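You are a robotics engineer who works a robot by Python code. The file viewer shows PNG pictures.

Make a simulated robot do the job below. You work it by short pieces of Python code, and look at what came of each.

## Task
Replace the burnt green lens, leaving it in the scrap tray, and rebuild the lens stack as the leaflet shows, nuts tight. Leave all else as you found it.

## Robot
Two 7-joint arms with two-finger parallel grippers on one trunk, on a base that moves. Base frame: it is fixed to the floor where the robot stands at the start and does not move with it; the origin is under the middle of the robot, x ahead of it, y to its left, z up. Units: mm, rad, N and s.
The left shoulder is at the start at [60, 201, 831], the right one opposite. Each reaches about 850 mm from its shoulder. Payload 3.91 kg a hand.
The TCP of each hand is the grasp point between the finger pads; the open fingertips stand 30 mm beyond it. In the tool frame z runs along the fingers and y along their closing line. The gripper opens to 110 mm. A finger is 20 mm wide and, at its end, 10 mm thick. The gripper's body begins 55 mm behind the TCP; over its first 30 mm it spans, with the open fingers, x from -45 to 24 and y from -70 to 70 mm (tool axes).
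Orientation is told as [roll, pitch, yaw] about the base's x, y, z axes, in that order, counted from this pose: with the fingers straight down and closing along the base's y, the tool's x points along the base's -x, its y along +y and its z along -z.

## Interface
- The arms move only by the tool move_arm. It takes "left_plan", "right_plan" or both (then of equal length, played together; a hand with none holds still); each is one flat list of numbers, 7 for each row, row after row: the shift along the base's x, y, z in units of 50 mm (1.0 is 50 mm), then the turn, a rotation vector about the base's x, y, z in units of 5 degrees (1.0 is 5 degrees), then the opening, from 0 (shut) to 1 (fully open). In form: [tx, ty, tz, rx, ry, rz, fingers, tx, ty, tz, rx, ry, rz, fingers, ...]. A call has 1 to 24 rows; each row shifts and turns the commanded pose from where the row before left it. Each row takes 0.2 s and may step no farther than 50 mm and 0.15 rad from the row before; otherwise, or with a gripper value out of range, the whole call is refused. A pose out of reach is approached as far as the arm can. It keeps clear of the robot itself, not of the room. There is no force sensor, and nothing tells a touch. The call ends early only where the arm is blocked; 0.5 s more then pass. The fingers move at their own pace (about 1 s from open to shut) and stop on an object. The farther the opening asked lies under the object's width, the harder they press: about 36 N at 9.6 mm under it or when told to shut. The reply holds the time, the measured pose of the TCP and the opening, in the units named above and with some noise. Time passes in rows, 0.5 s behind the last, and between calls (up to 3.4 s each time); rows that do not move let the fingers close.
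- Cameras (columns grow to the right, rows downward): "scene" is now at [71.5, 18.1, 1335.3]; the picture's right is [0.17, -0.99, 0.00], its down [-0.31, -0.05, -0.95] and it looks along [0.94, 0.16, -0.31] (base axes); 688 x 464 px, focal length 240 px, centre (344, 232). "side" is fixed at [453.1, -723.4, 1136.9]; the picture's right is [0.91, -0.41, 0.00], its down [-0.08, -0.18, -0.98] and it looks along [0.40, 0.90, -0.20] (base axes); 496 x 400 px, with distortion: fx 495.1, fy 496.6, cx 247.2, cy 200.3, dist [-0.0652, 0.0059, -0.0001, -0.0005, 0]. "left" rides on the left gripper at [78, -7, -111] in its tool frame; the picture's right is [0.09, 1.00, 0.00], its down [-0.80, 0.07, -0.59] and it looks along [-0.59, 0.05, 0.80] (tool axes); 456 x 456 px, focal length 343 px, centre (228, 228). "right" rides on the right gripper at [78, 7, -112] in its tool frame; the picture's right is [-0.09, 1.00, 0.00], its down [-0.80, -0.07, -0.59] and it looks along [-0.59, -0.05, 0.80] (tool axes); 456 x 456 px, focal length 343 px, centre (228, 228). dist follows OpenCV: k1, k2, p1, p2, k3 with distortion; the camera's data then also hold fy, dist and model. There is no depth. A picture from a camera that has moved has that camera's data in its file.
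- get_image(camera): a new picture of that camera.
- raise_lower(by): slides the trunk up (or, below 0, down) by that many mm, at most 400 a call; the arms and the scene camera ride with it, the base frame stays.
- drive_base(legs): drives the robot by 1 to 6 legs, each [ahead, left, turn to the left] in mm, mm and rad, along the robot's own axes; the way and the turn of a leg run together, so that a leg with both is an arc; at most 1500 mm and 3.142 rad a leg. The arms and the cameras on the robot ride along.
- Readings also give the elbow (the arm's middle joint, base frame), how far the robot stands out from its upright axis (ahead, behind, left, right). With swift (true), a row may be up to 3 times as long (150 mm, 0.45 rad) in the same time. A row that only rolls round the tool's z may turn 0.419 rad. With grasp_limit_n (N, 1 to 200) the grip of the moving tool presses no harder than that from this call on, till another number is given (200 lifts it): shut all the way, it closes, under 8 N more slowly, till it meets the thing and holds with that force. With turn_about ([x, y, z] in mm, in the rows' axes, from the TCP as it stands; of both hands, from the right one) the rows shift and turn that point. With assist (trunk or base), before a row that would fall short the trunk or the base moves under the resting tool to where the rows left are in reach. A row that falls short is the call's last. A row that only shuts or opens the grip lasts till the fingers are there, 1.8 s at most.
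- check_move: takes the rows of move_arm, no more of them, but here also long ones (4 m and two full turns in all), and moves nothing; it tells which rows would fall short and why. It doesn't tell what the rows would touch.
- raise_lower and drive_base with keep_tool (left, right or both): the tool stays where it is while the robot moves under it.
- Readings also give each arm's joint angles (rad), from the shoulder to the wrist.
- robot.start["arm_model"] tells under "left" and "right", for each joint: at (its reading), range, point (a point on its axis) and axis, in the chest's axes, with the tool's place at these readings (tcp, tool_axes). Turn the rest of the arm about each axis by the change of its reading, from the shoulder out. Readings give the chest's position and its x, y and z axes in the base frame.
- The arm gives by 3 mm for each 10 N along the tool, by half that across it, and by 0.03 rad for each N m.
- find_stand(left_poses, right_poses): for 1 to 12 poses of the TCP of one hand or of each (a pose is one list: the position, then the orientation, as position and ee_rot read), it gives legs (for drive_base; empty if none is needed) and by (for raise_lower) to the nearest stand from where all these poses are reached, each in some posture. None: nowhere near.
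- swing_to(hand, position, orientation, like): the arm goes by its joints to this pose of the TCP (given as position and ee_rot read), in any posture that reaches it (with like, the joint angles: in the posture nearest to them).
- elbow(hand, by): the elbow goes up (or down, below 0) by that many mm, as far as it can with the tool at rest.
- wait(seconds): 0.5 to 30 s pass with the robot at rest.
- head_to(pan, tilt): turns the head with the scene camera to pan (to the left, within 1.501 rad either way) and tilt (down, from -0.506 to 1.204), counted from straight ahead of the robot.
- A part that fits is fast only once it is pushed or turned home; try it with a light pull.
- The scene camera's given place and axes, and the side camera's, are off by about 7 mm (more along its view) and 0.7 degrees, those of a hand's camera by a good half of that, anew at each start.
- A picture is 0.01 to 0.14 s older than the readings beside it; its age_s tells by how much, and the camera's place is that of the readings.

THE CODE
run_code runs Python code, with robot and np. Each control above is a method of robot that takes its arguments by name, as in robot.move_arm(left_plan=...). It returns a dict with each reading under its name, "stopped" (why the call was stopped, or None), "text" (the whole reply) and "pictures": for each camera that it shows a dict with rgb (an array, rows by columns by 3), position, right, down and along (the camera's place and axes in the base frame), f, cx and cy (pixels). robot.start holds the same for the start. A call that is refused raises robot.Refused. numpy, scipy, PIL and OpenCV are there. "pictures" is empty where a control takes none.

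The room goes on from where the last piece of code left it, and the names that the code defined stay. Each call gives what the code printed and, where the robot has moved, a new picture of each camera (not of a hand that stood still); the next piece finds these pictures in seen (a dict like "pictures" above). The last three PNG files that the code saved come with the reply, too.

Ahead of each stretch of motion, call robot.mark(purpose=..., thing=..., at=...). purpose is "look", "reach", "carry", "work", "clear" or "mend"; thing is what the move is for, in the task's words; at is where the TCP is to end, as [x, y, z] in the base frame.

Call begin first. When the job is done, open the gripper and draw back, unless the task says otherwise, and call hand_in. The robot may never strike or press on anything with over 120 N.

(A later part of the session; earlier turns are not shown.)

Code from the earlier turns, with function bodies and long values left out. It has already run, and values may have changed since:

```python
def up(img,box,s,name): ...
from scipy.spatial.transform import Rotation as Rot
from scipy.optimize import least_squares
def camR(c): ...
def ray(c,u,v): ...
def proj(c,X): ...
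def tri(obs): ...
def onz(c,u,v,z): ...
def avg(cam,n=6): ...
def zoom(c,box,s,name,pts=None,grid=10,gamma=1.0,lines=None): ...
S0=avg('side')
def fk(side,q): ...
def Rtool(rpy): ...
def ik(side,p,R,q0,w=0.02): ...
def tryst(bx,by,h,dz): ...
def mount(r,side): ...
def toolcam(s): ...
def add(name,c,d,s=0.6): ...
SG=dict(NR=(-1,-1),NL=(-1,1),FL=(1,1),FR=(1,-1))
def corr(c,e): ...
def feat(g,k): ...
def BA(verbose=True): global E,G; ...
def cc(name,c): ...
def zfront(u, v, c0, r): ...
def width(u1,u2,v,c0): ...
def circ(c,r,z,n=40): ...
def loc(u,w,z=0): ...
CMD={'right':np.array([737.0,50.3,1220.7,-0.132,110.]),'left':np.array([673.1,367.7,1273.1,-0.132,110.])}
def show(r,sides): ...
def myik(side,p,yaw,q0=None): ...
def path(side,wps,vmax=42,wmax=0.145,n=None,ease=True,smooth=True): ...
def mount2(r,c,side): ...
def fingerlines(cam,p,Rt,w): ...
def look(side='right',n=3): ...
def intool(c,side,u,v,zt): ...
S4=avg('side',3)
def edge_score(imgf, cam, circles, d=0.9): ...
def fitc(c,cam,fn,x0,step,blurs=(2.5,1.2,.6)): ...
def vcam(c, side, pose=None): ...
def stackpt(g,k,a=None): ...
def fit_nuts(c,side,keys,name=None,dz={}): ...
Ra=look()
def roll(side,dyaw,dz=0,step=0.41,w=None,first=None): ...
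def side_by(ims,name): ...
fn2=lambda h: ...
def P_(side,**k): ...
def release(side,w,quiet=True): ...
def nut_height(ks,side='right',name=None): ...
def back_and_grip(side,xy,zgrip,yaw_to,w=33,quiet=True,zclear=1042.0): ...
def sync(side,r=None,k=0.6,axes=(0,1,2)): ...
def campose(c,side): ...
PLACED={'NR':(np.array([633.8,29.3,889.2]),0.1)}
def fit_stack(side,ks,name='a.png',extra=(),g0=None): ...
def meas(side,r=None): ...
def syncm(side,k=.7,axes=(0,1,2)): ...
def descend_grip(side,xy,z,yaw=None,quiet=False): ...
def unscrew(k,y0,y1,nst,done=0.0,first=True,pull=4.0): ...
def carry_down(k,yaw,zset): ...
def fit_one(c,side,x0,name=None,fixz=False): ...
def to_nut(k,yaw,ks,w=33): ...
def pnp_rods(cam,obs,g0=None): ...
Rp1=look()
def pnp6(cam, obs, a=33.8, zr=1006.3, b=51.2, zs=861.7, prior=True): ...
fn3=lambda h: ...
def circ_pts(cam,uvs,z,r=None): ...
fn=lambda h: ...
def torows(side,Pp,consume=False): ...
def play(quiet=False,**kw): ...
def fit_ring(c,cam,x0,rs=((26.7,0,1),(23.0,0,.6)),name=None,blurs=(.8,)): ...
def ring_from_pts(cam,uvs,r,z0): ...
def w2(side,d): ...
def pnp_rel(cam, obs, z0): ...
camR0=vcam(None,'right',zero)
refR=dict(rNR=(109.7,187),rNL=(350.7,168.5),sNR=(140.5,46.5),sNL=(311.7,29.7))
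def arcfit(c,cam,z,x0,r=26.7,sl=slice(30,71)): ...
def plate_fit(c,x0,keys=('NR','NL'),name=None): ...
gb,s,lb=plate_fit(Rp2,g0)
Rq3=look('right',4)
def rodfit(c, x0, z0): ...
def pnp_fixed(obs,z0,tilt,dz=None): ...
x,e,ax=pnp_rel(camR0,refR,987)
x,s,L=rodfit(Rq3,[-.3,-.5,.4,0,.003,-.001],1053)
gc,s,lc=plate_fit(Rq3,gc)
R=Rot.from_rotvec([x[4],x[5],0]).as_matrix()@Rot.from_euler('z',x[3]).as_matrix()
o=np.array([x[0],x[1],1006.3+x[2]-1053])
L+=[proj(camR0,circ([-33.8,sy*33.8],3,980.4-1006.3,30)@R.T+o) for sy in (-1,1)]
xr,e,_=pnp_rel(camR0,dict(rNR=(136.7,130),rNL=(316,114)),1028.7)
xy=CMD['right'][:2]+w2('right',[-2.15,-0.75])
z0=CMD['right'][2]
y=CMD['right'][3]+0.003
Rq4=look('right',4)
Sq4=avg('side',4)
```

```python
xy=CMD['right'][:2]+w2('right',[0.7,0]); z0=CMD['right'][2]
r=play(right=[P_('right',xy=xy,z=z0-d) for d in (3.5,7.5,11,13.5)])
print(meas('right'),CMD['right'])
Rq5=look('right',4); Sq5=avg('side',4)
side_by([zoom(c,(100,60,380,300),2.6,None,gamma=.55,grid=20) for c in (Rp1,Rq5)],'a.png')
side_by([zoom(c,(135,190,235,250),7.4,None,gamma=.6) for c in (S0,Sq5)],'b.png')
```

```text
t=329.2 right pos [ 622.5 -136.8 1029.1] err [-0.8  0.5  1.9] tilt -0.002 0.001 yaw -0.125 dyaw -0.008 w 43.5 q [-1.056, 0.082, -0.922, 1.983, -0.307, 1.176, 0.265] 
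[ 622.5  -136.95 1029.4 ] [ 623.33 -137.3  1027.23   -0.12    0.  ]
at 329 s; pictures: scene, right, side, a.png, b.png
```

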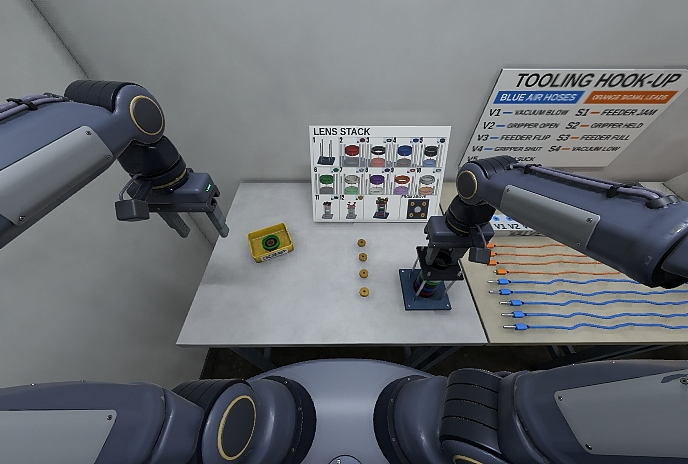

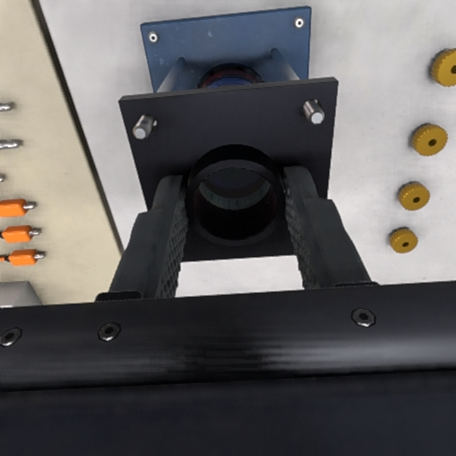

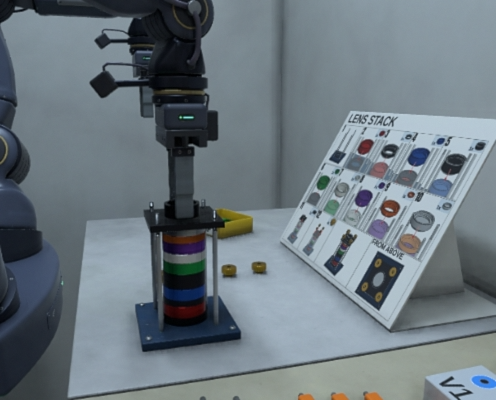

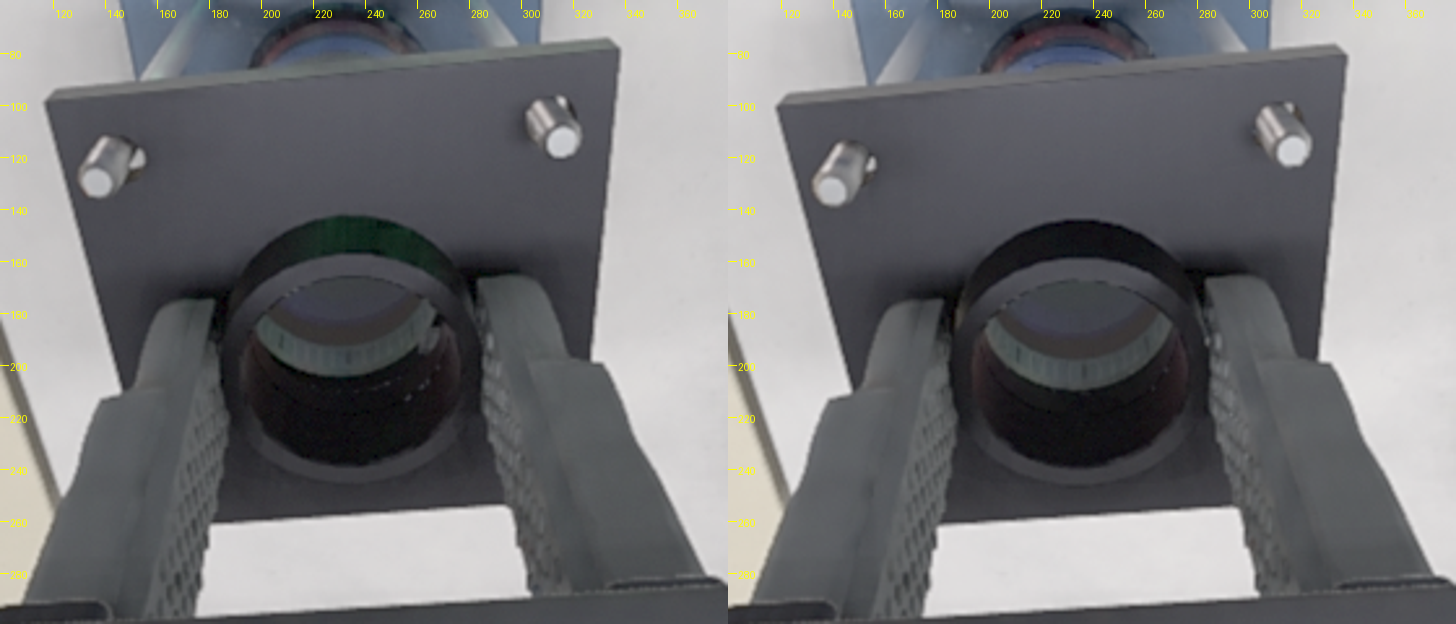

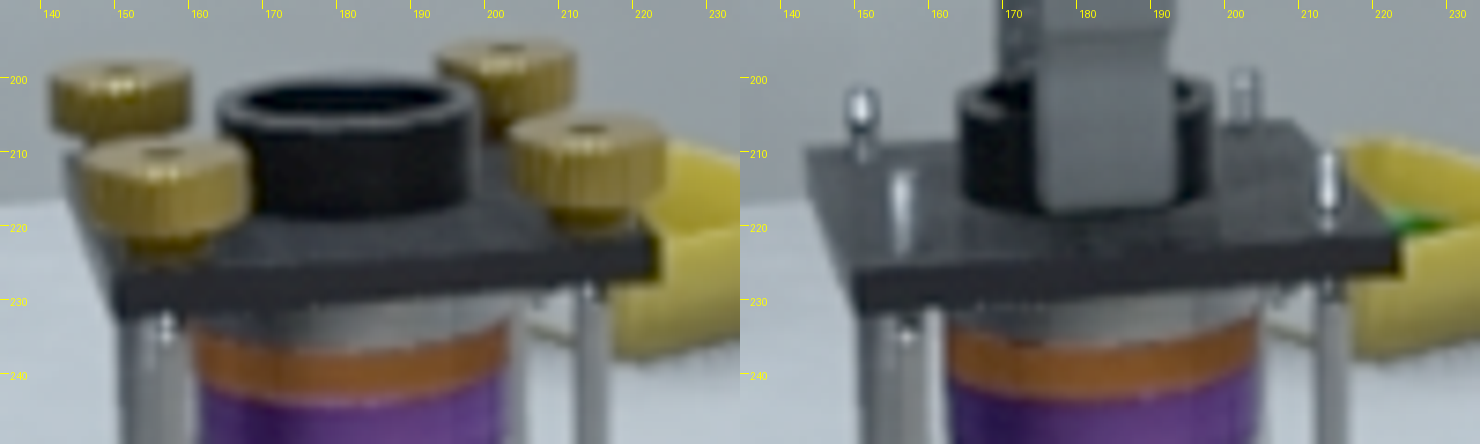

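```python
robot.mark(purpose='clear',thing='top plate',at=[623,-137,1055])
r=play(right=[P_('right',dz=1.5),P_('right',dz=1.5,w=55)])
if r['right_width']<52: robot.wait(seconds=.5)
def fetch(k,yaw,w0,lift=1052):
    syncm('right'); c=CMD['right'].copy(); p=PLACED[k][0]
    robot.mark(purpose='reach',thing='nut',at=[float(p[0]),float(p[1]),888])
    su=(p[:2]-G[:2])@np.array([np.cos(G[2]),np.sin(G[2])]); m=loc(su*.8,115); dy=yaw-c[3]
    PR=path('right',[[c[0],c[1],lift,c[3]+dy*.04,w0],[m[0],m[1],1056,c[3]+dy*.6,36],[p[0],p[1],975,c[3]+dy*.88,36],[p[0],p[1],908,yaw,36]],vmax=40)
    r=play(right=PR); syncm('right')
    c=look('right',3); h,s=fit_one(c,'right',[p[0],p[1],865.8],name='a.png',fixz=True); print('nut at',h,s,'cmd',CMD['right'],len(PR)); return h
h=fetch('NR',0.45,55)
```

```text
t=330.1 right pos [ 621.7 -135.3 1028.1] err [-1.6  2.  -0.6] tilt -0.001 0.003 yaw -0.125 dyaw 0.002 w 55.3 q [-1.056, 0.079, -0.92, 1.99, -0.311, 1.173, 0.26] 
t=332.6 right pos [631.7  29.2 907.9] err [-2.1 -0.1 -0.1] tilt 0.002 -0.002 yaw 0.450 dyaw -0.003 w 36.2 q [-1.023, 0.586, -0.595, 2.096, 0.012, 0.707, -0.106] 
nut at [633.31  28.86 865.8 ] 1.0499485375228734 cmd [632.65  28.77 907.72   0.45  36.  ] 10
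at 333 s; pictures: scene, right, side, a.png
```

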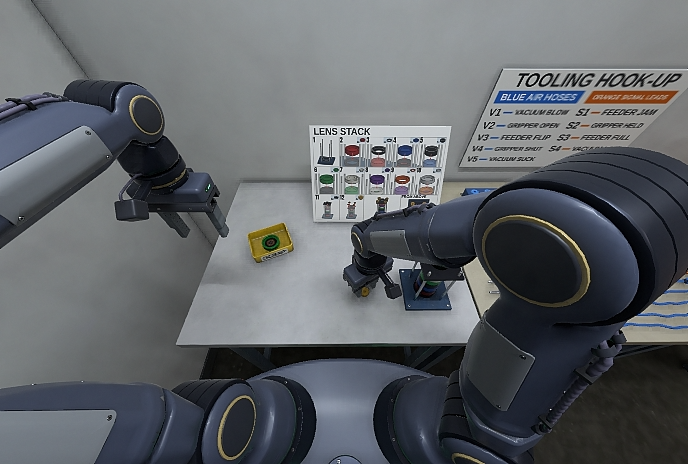

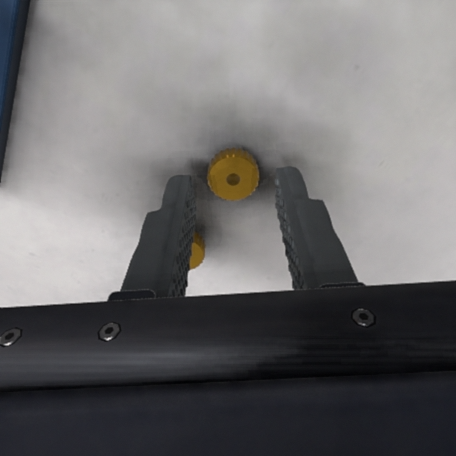

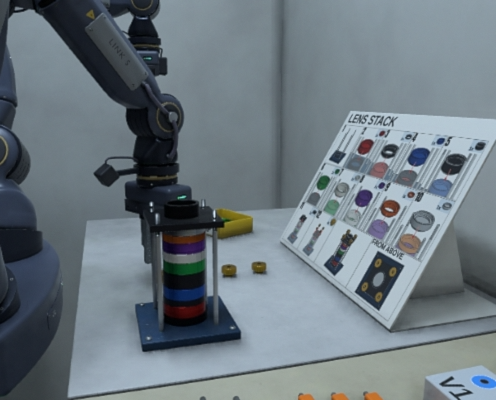

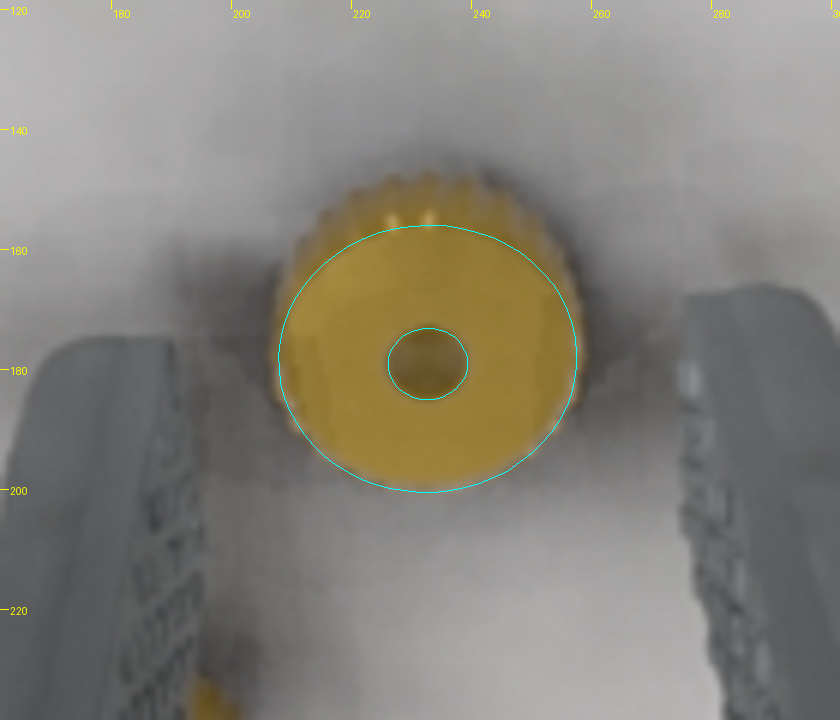

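```python
ROD={'NR':np.array([584.7,-166.3]),'FL':np.array([661.0,-107.3]),'NL':np.array([593.4,-99.0]),'FR':np.array([652.5,-174.1])}
INH={}
def bring(k,h,yaw):
    r=descend_grip('right',h[:2],888.0)
    assert 22<r['right_width']<24.8
    p=syncm('right'); zrel=865.8-(p[2]+CMD['right'][2])/2
    c=look('right',3)
    fn=lambda q:[(circ(q,rr,zrel,60),w) for rr,w in ((12,1),(3.2,1))]
    q,s=fitc(c,camR0,fn,[0,0],[.8,.8],blurs=(1.2,.7)); INH[k]=np.r_[q,zrel]; print('in hand',INH[k],s,proj(camR0,INH[k]))
    c=CMD['right'].copy(); t=ROD[k]; zh=1026.8-zrel
    robot.mark(purpose='carry',thing='nut',at=[float(t[0]),float(t[1]),1036])
    su=(c[:2]-G[:2])@np.array([np.cos(G[2]),np.sin(G[2])]); m=loc(su*.8,115); e=t+(m[:2]-t)*.05
    PR=path('right',[[c[0],c[1],985,c[3]+.5,0],[m[0],m[1],1062,(c[3]+yaw)/2,0],[e[0],e[1],1068,yaw-.35,0],[t[0],t[1],zh,yaw,0]])
    txt=robot.check_move(right_plan=torows('right',PR))['text']; print(len(PR),txt); assert txt.startswith('every')
    r=play(right=PR); syncm('right')
    c=look('right',4); s=avg('side',4)
    cam=vcam(c,'right')
    zoom(c,(0,0,456,300),3.1,'a.png',gamma=.6,grid=20,lines=[proj(cam,circ(ROD[j],2.3,1006.3)) for j in SG])
    zoom(s,(135,170,235,240),12,'b.png',gamma=.6,grid=5)
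    return c,s
cN,sN=bring('NR',h,2.93)
```

```text
t=334.3 right pos [632.6  29.9 887.2] err [-0.7  1.  -0.8] tilt 0.000 -0.001 yaw 0.450 dyaw -0.003 w 24.0 q [-0.981, 0.641, -0.567, 2.107, 0.031, 0.641, -0.124] 
in hand [ -1.15   0.2  -21.44] 1.0627635531508923 [[234.3  197.72]]
19 every row is in reach
t=338.4 right pos [ 584.9 -167.  1048.5] err [ 0.2 -0.7  0.3] tilt 0.000 -0.005 yaw 2.930 dyaw -0.002 w 24.0 q [-0.803, -0.122, -0.639, 2.021, -0.431, 1.311, -2.758]
at 338 s; pictures: scene, right, side, a.png, b.png
```

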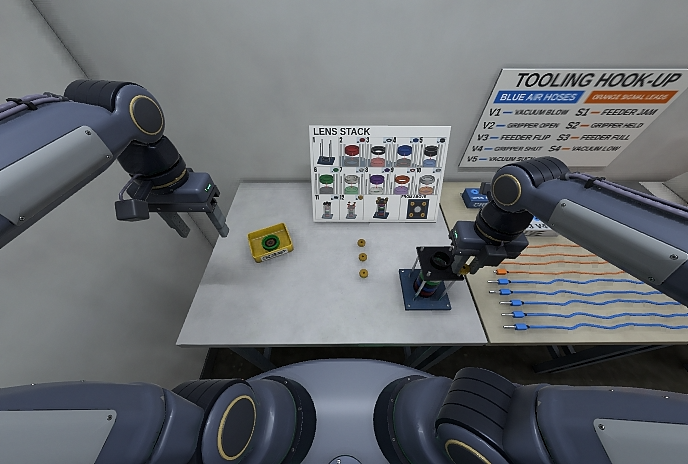

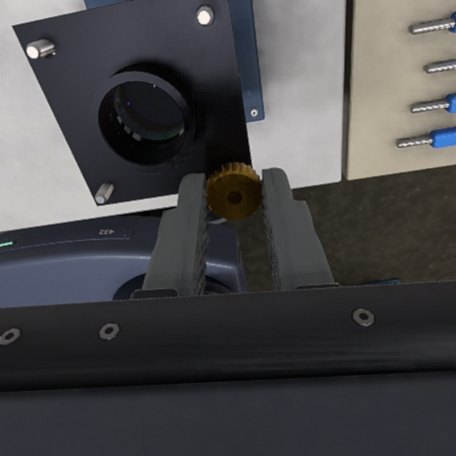

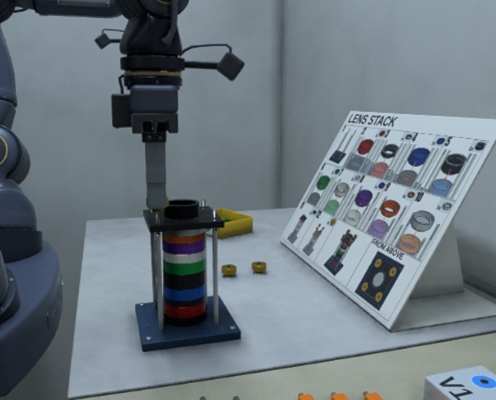

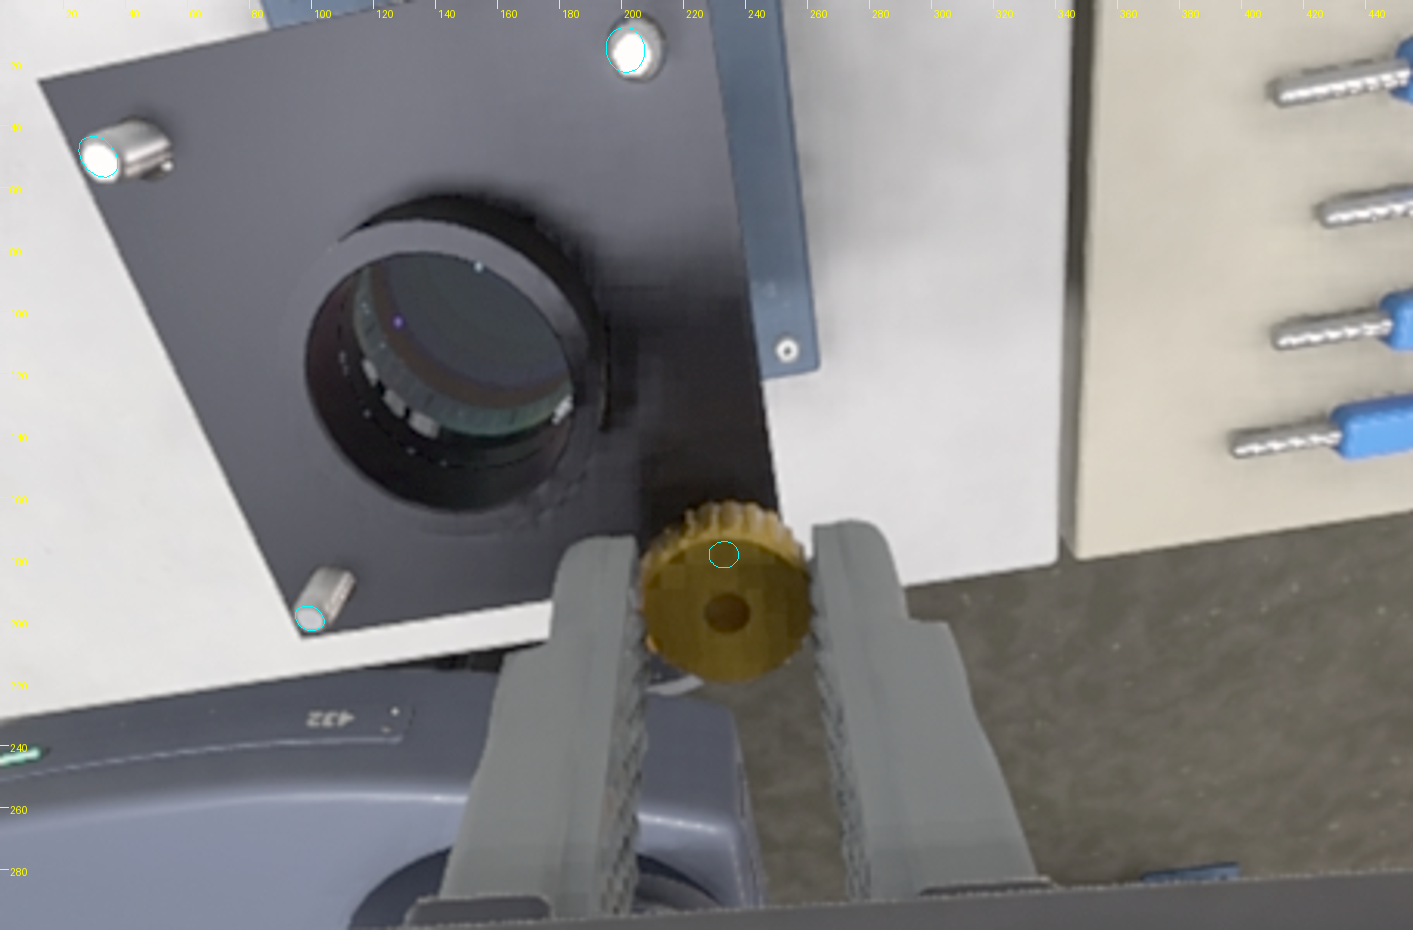

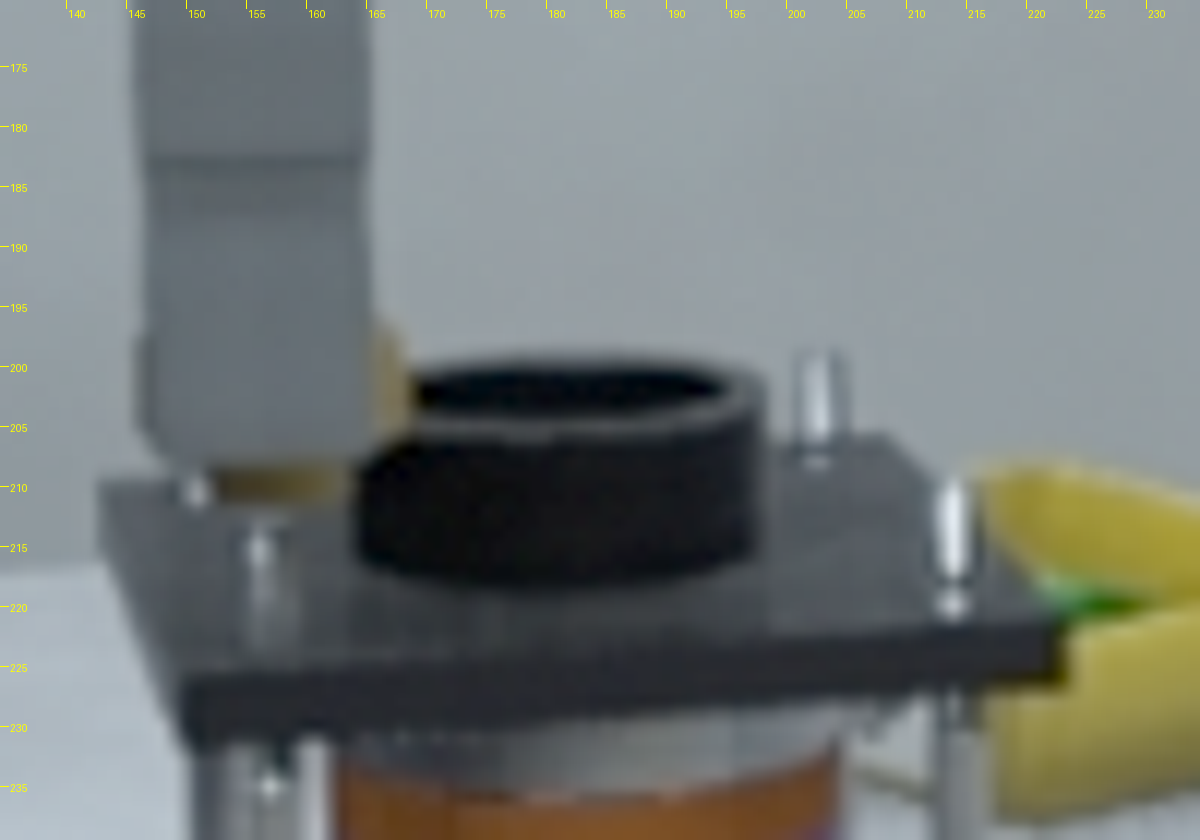

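```python
def tipfit(c,cam,uv):
    X=onz(cam,*uv,1006.3); fn=lambda h:[(circ(h,2.1,1006.3,40),1)]
    h,s=fitc(c,cam,fn,X[:2],[.3,.3],blurs=(.7,)); return proj(cam,np.r_[h,1006.3])[0]
def nut_offset(k,c,obs):
    cam=vcam(c,'right'); x,e,ax=pnp6(cam,obs)
    R=Rot.from_rotvec([x[4],x[5],0]).as_matrix()@Rot.from_euler('z',x[3]).as_matrix()
    tip=ax(1006.3)+R@[SG[k][0]*33.8,SG[k][1]*33.8,0]
    nut=CMD['right'][:2]+w2('right',INH[k])
    print('pose',x.round(4).tolist(),e.round(1),'tip',tip,'nut',nut,'corr',tip[:2]-nut,'gap',CMD['right'][2]+INH[k][2]-16-tip[2])
    return tip[:2]-nut,tip[2]
cam=vcam(cN,'right')
obs={k:tipfit(cN,cam,uv) for k,uv in dict(rFL=(31.5,50.7),rFR=(202.7,15.7),rNL=(99.7,198.5)).items()}; print(obs); obs['sNR']=(253.4,112)
d,ztip=nut_offset('NR',cN,obs)
```

```text
{'rFL': array([32.11, 52.03]), 'rFR': array([203.58,  17.25]), 'rNL': array([ 99.89, 199.67])}
pose [622.5581, -137.0639, 0.6827, -0.1242, -0.0012, -0.0073] [ 0.1  0.1 -0.1 -0.3  0.1 -0.1 -0.   0.6 -0.2 -0.9] tip [ 584.83 -166.41 1006.75] nut [ 586.13 -166.91] corr [-1.3   0.49] gap 4.3100272731620635
at 338 s; pictures: none, as the robot has not moved
```

```python
def slip_on(k,d,ztip):
    xy=CMD['right'][:2]+d; zt=ztip+16-INH[k][2]   # TCP height at which the nut meets the tip
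    z0=CMD['right'][2]
    r=play(right=[P_('right',xy=xy,z=z) for z in (z0-.7,zt+1.5,zt-1.5,zt-4.5)]); p=meas('right'); print('entered',p,'tip contact would be at',zt)
    if p[2]>zt-2.3: return False
    zs=zt-8.3
    r=play(right=[P_('right',z=z) for z in (zs+.5,zs-2.2)]); p=meas('right'); print('at thread',p,'expected',zs)
    return True
ok=slip_on('NR',np.array([-1.2,0.45]),ztip-.2)
c=look('right',3); s=avg('side',4)
side_by([zoom(x,(195,150,275,230),8,None,gamma=.55) for x in (cN,c)],'a.png')
zoom(s,(135,170,235,240),12,'b.png',gamma=.6,grid=5)
```

```text
t=339.5 right pos [ 585.5 -166.8 1039.1] err [ 1.6 -0.8 -0.4] tilt 0.000 -0.005 yaw 2.930 dyaw -0.004 w 24.0 q [-0.794, -0.113, -0.649, 2.046, -0.433, 1.274, -2.759] 
entered [ 585.25 -166.15 1039.55] tip contact would be at 1043.980472726838
t=340.1 right pos [ 584.3 -165.7 1038. ] err [0.4 0.3 4.5] tilt -0.001 -0.003 yaw 2.930 dyaw -0.004 w 24.0 q [-0.791, -0.11, -0.651, 2.051, -0.431, 1.264, -2.763] 
at thread [ 584.8  -165.35 1037.5 ] expected 1035.680472726838
at 340 s; pictures: scene, right, side, a.png, b.png
```

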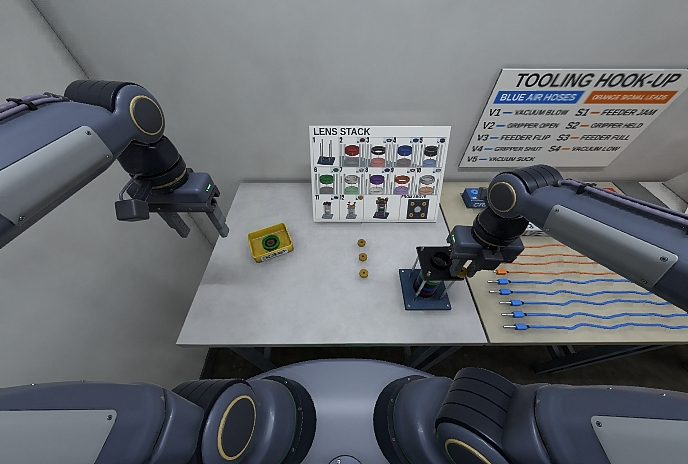

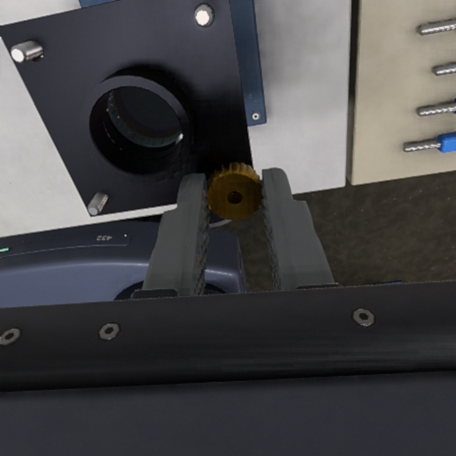

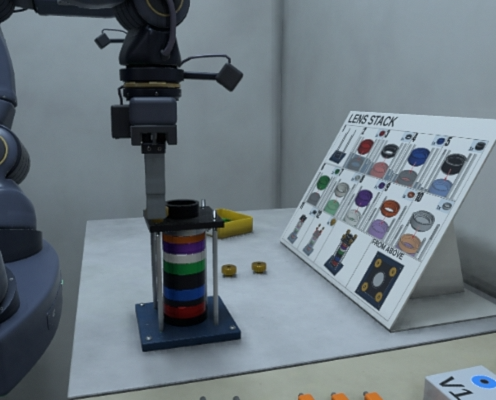

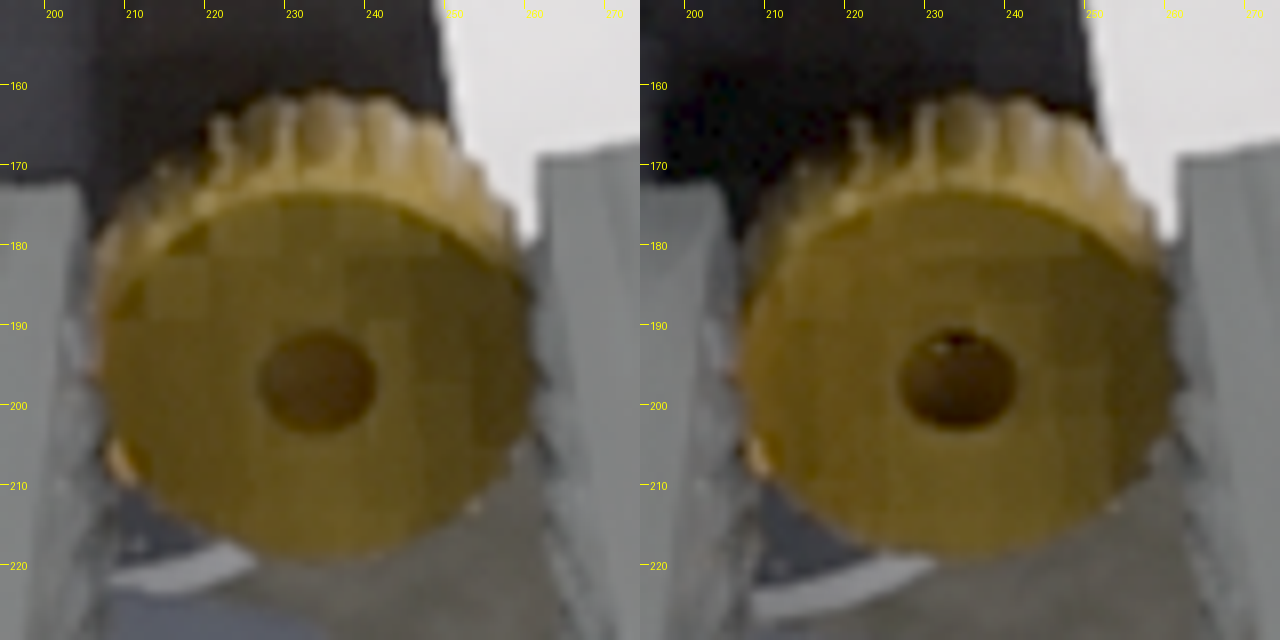

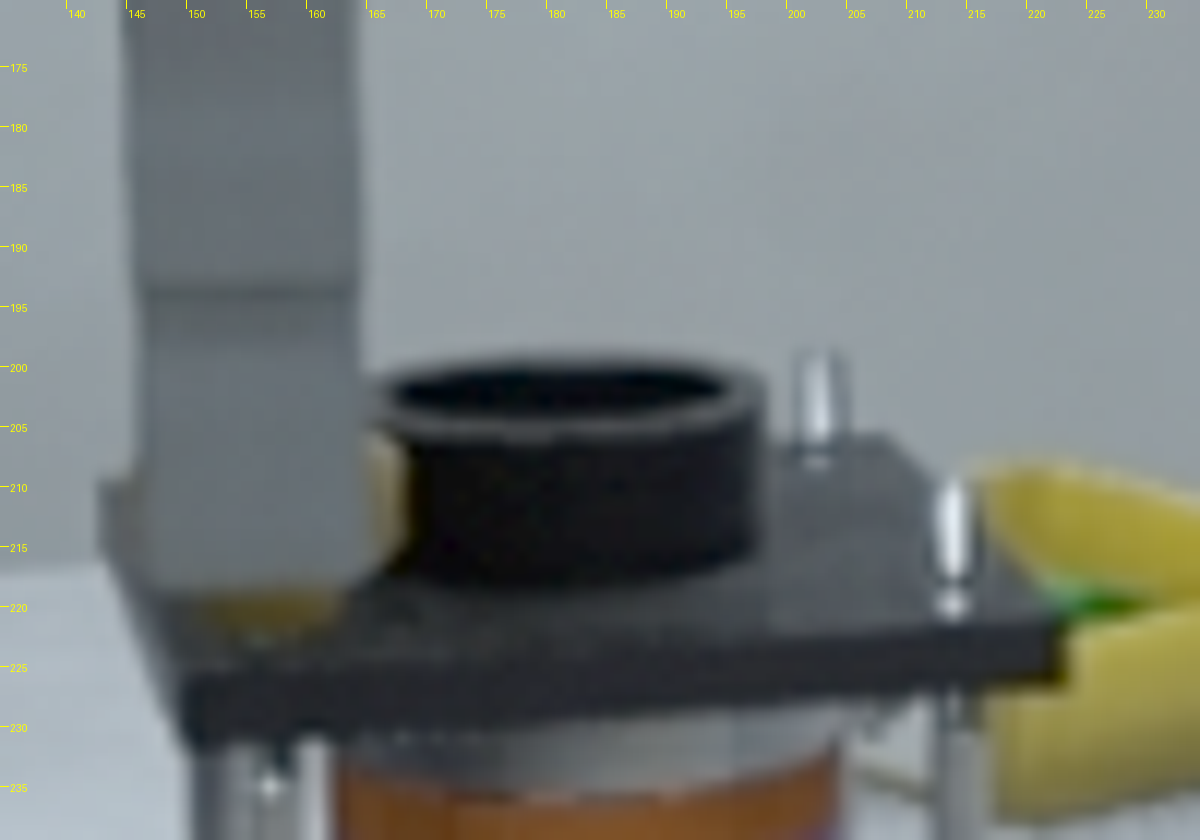

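```python
robot.mark(purpose='work',thing='nut',at=[584.7,-166.3,1032.5])
cA=c; sA=s
r=play(right=roll('right',-5.43,dz=-0.3)); print(meas('right'))
ON={'NR':5.43}
c=look('right',3); s=avg('side',4)
side_by([zoom(x,(195,150,275,230),8,None,gamma=.55) for x in (cA,c)],'a.png')
side_by([zoom(x,(135,195,185,235),10,None,gamma=.6,grid=5) for x in (S0,sA,s)],'b.png')
```

```text
t=343.3 right pos [ 583.4 -167.4 1036.1] err [-0.5 -1.4  2.9] tilt 0.001 -0.005 yaw -2.500 dyaw 0.005 w 24.0 q [-0.478, -0.089, -0.363, 2.053, -0.407, 1.244, 2.627] 
[ 583.65 -166.   1036.05]
at 343 s; pictures: scene, right, side, a.png, b.png
```

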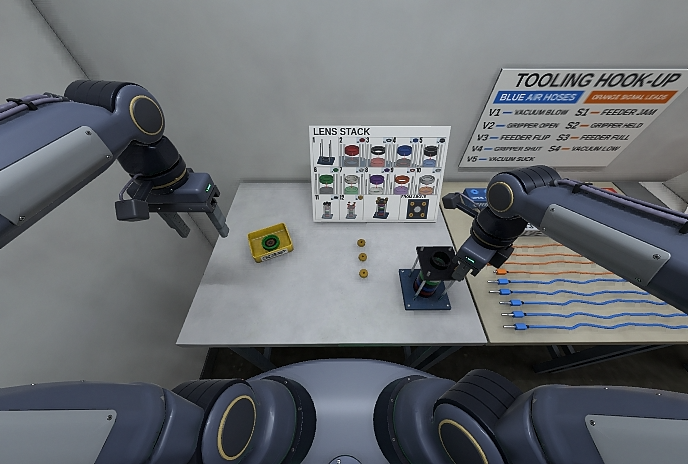

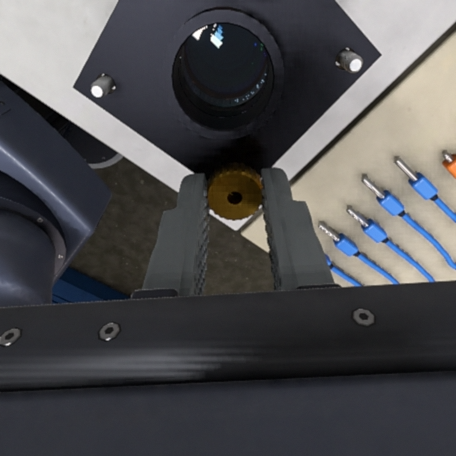

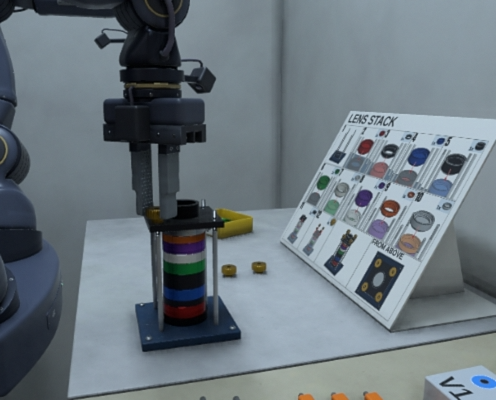

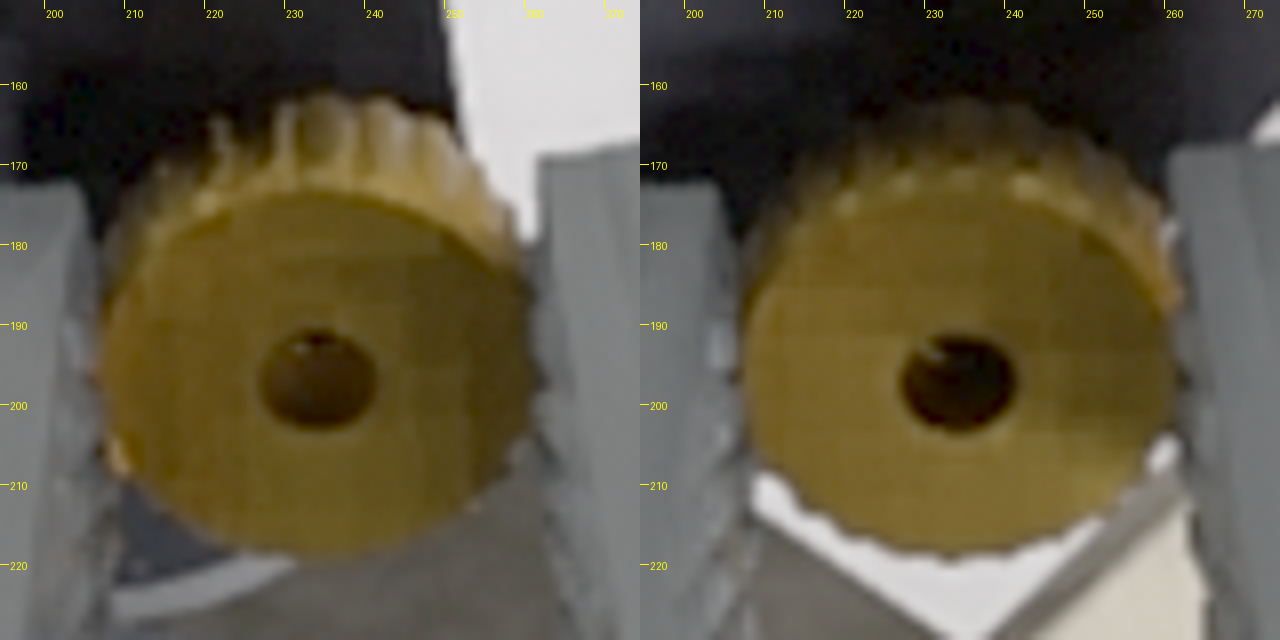

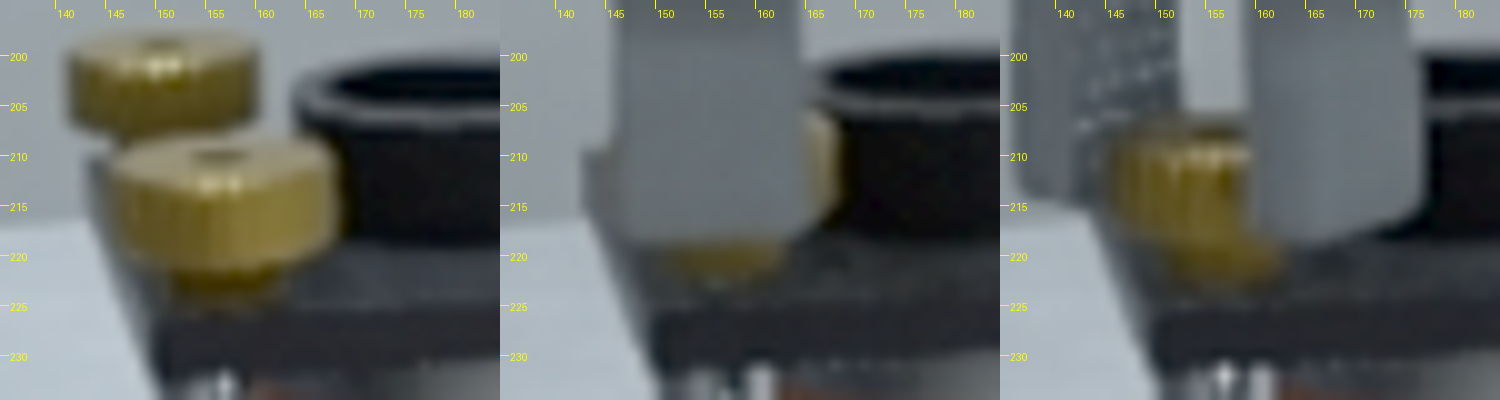

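```python
def screw(k,y0,y1,nst,T=4.0):
    side='right'
    for i in range(nst):
        release(side,33); syncm(side,axes=(2,),k=.6)
        p=meas(side); xy=CMD[side][:2]+0.35*(np.r_[ROD[k]]-p[:2])
        CMD[side][:2]+= 0.35*(p[:2]-CMD[side][:2]); xy=ROD[k].copy()
        r=back_and_grip(side,xy,1032.4+max(0,T-ON[k]/6.283),y0)
        assert r['right_width']<24.7,r['right_width']
        p0=syncm(side,axes=(2,)); d=y1-CMD[side][3]
        r=play(right=roll(side,d,dz=d/6.283),quiet=True); ON[k]-=d; p1=meas(side)
        e=r['right_ee_rot'][2]; dy=(e-CMD[side][3]+np.pi)%(2*np.pi)-np.pi
        print(k,'t',r['time'],'turns %.2f'%(ON[k]/6.283),'grip',p0.round(1),'end',p1.round(1),'dyaw %.3f'%dy,'q7',r['right_joint angles'][6],'w',r['right_width'])
screw('NR',2.93,-2.5,3)
c2=look('right',3); s2=avg('side',5)
side_by([zoom(x,(195,150,275,230),8,None,gamma=.55) for x in (Ra,c2)],'a.png')
side_by([zoom(x,(135,190,230,240),5.2,None,gamma=.6,grid=5) for x in (S0,s,s2)],'b.png')
side_by([zoom(x,(135,195,185,235),10,None,gamma=.6,grid=5) for x in (S4,s,s2)],'c.png')
```

```text
NR t 351.8 turns 1.73 grip [ 584.6 -164.8 1035.6] end [ 584.6 -165.8 1034. ] dyaw -0.002 q7 2.625 w 23.4
NR t 360.1 turns 2.59 grip [ 584.7 -165.8 1034.5] end [ 584.5 -165.6 1033.9] dyaw 0.003 q7 2.63 w 23.3
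NR t 368.5 turns 3.46 grip [ 584.  -165.  1034.7] end [ 583.8 -165.8 1033.6] dyaw -0.001 q7 2.635 w 24.0
at 368 s; pictures: scene, side, a.png, b.png, c.png
```

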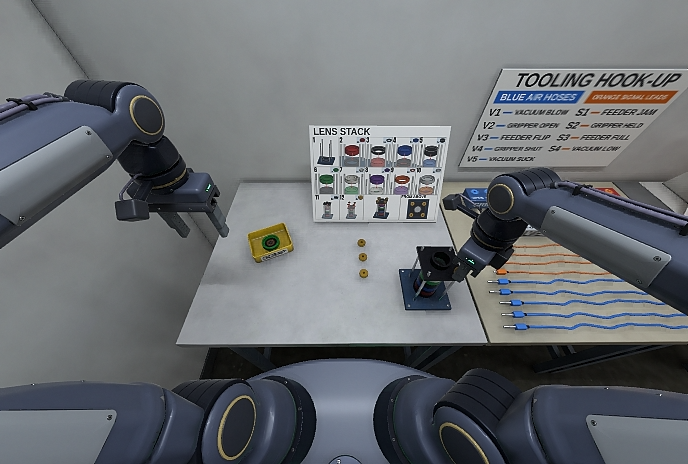

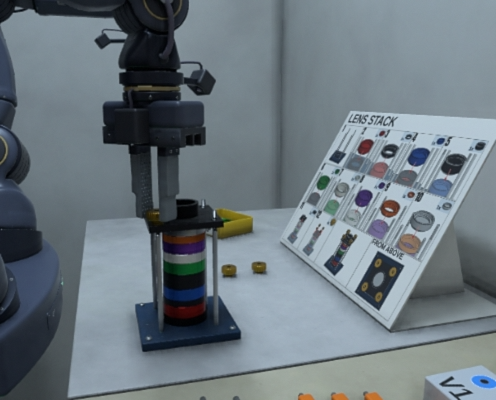

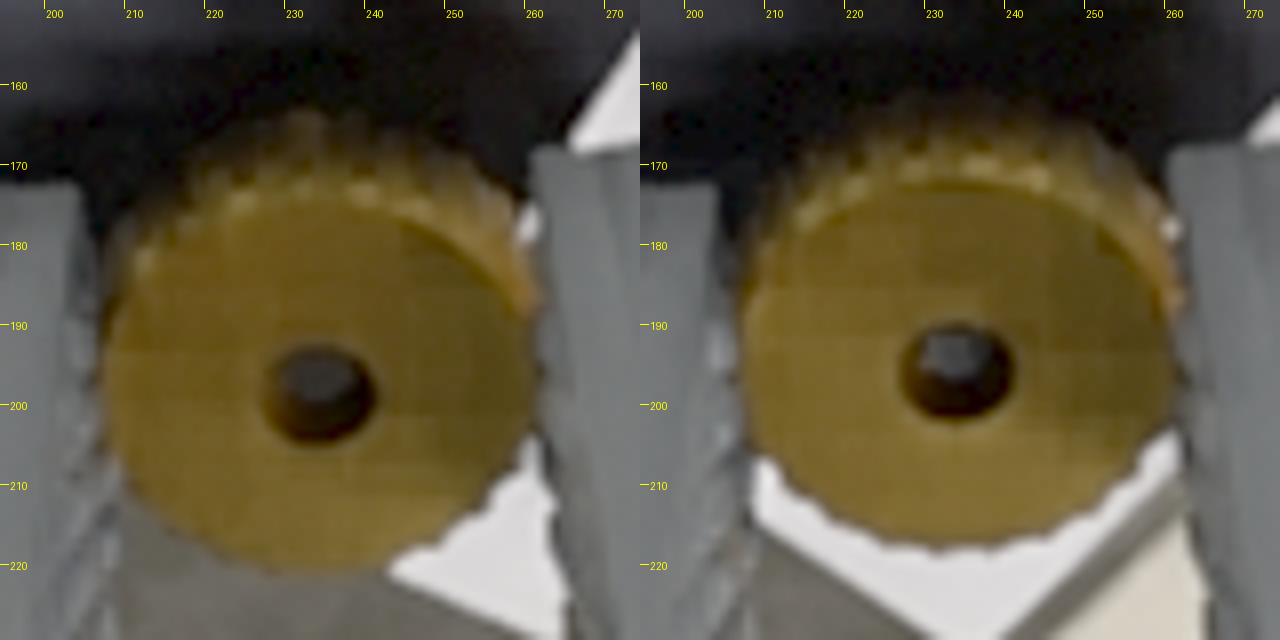

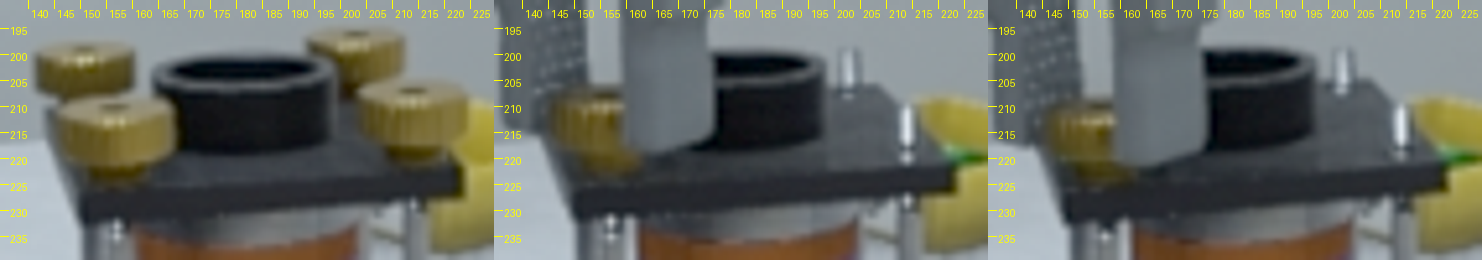

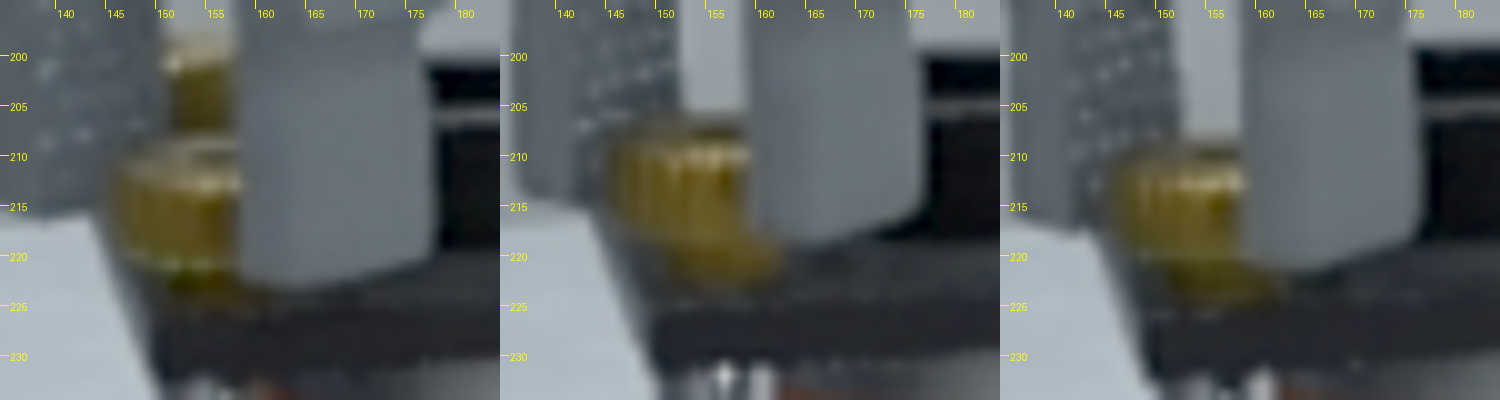

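```python
c=CMD['right']; robot.mark(purpose='clear',thing='nut',at=[float(c[0]),float(c[1]),1052])
release('right',34)
h=fetch('FL',0.45,34)
assert np.linalg.norm(h[:2]-PLACED['FL'][0][:2])<4
cN,sN=bring('FL',h,2.98)
```

```text
t=374.2 right pos [687.4  19.3 906.4] err [-1.2 -0.1 -1.6] tilt 0.002 0.000 yaw 0.450 dyaw 0.002 w 35.8 q [-0.478, 0.595, -0.03, 1.922, -0.408, 0.822, 0.176] 
nut at [689.04  19.33 865.8 ] 1.0058158197236209 cmd [688.25  19.5  906.92   0.45  36.  ] 22
t=376.0 right pos [689.6  18.3 887.9] err [ 0.6 -1.  -0.1] tilt 0.002 0.001 yaw 0.450 dyaw 0.002 w 23.5 q [-0.468, 0.641, -0.042, 1.925, -0.422, 0.773, 0.182] 
in hand [ -1.11   0.32 -21.56] 1.0178861736740243 [[234.58 197.63]]
19 every row is in reach
t=380.3 right pos [ 661.2 -107.3 1048. ] err [ 0.2  0.  -0.4] tilt 0.001 0.003 yaw 2.980 dyaw 0.002 w 23.5 q [0.009, 0.168, 0.321, 1.84, -0.407, 1.278, -2.656]
at 380 s; pictures: scene, right, side, a.png, b.png
```

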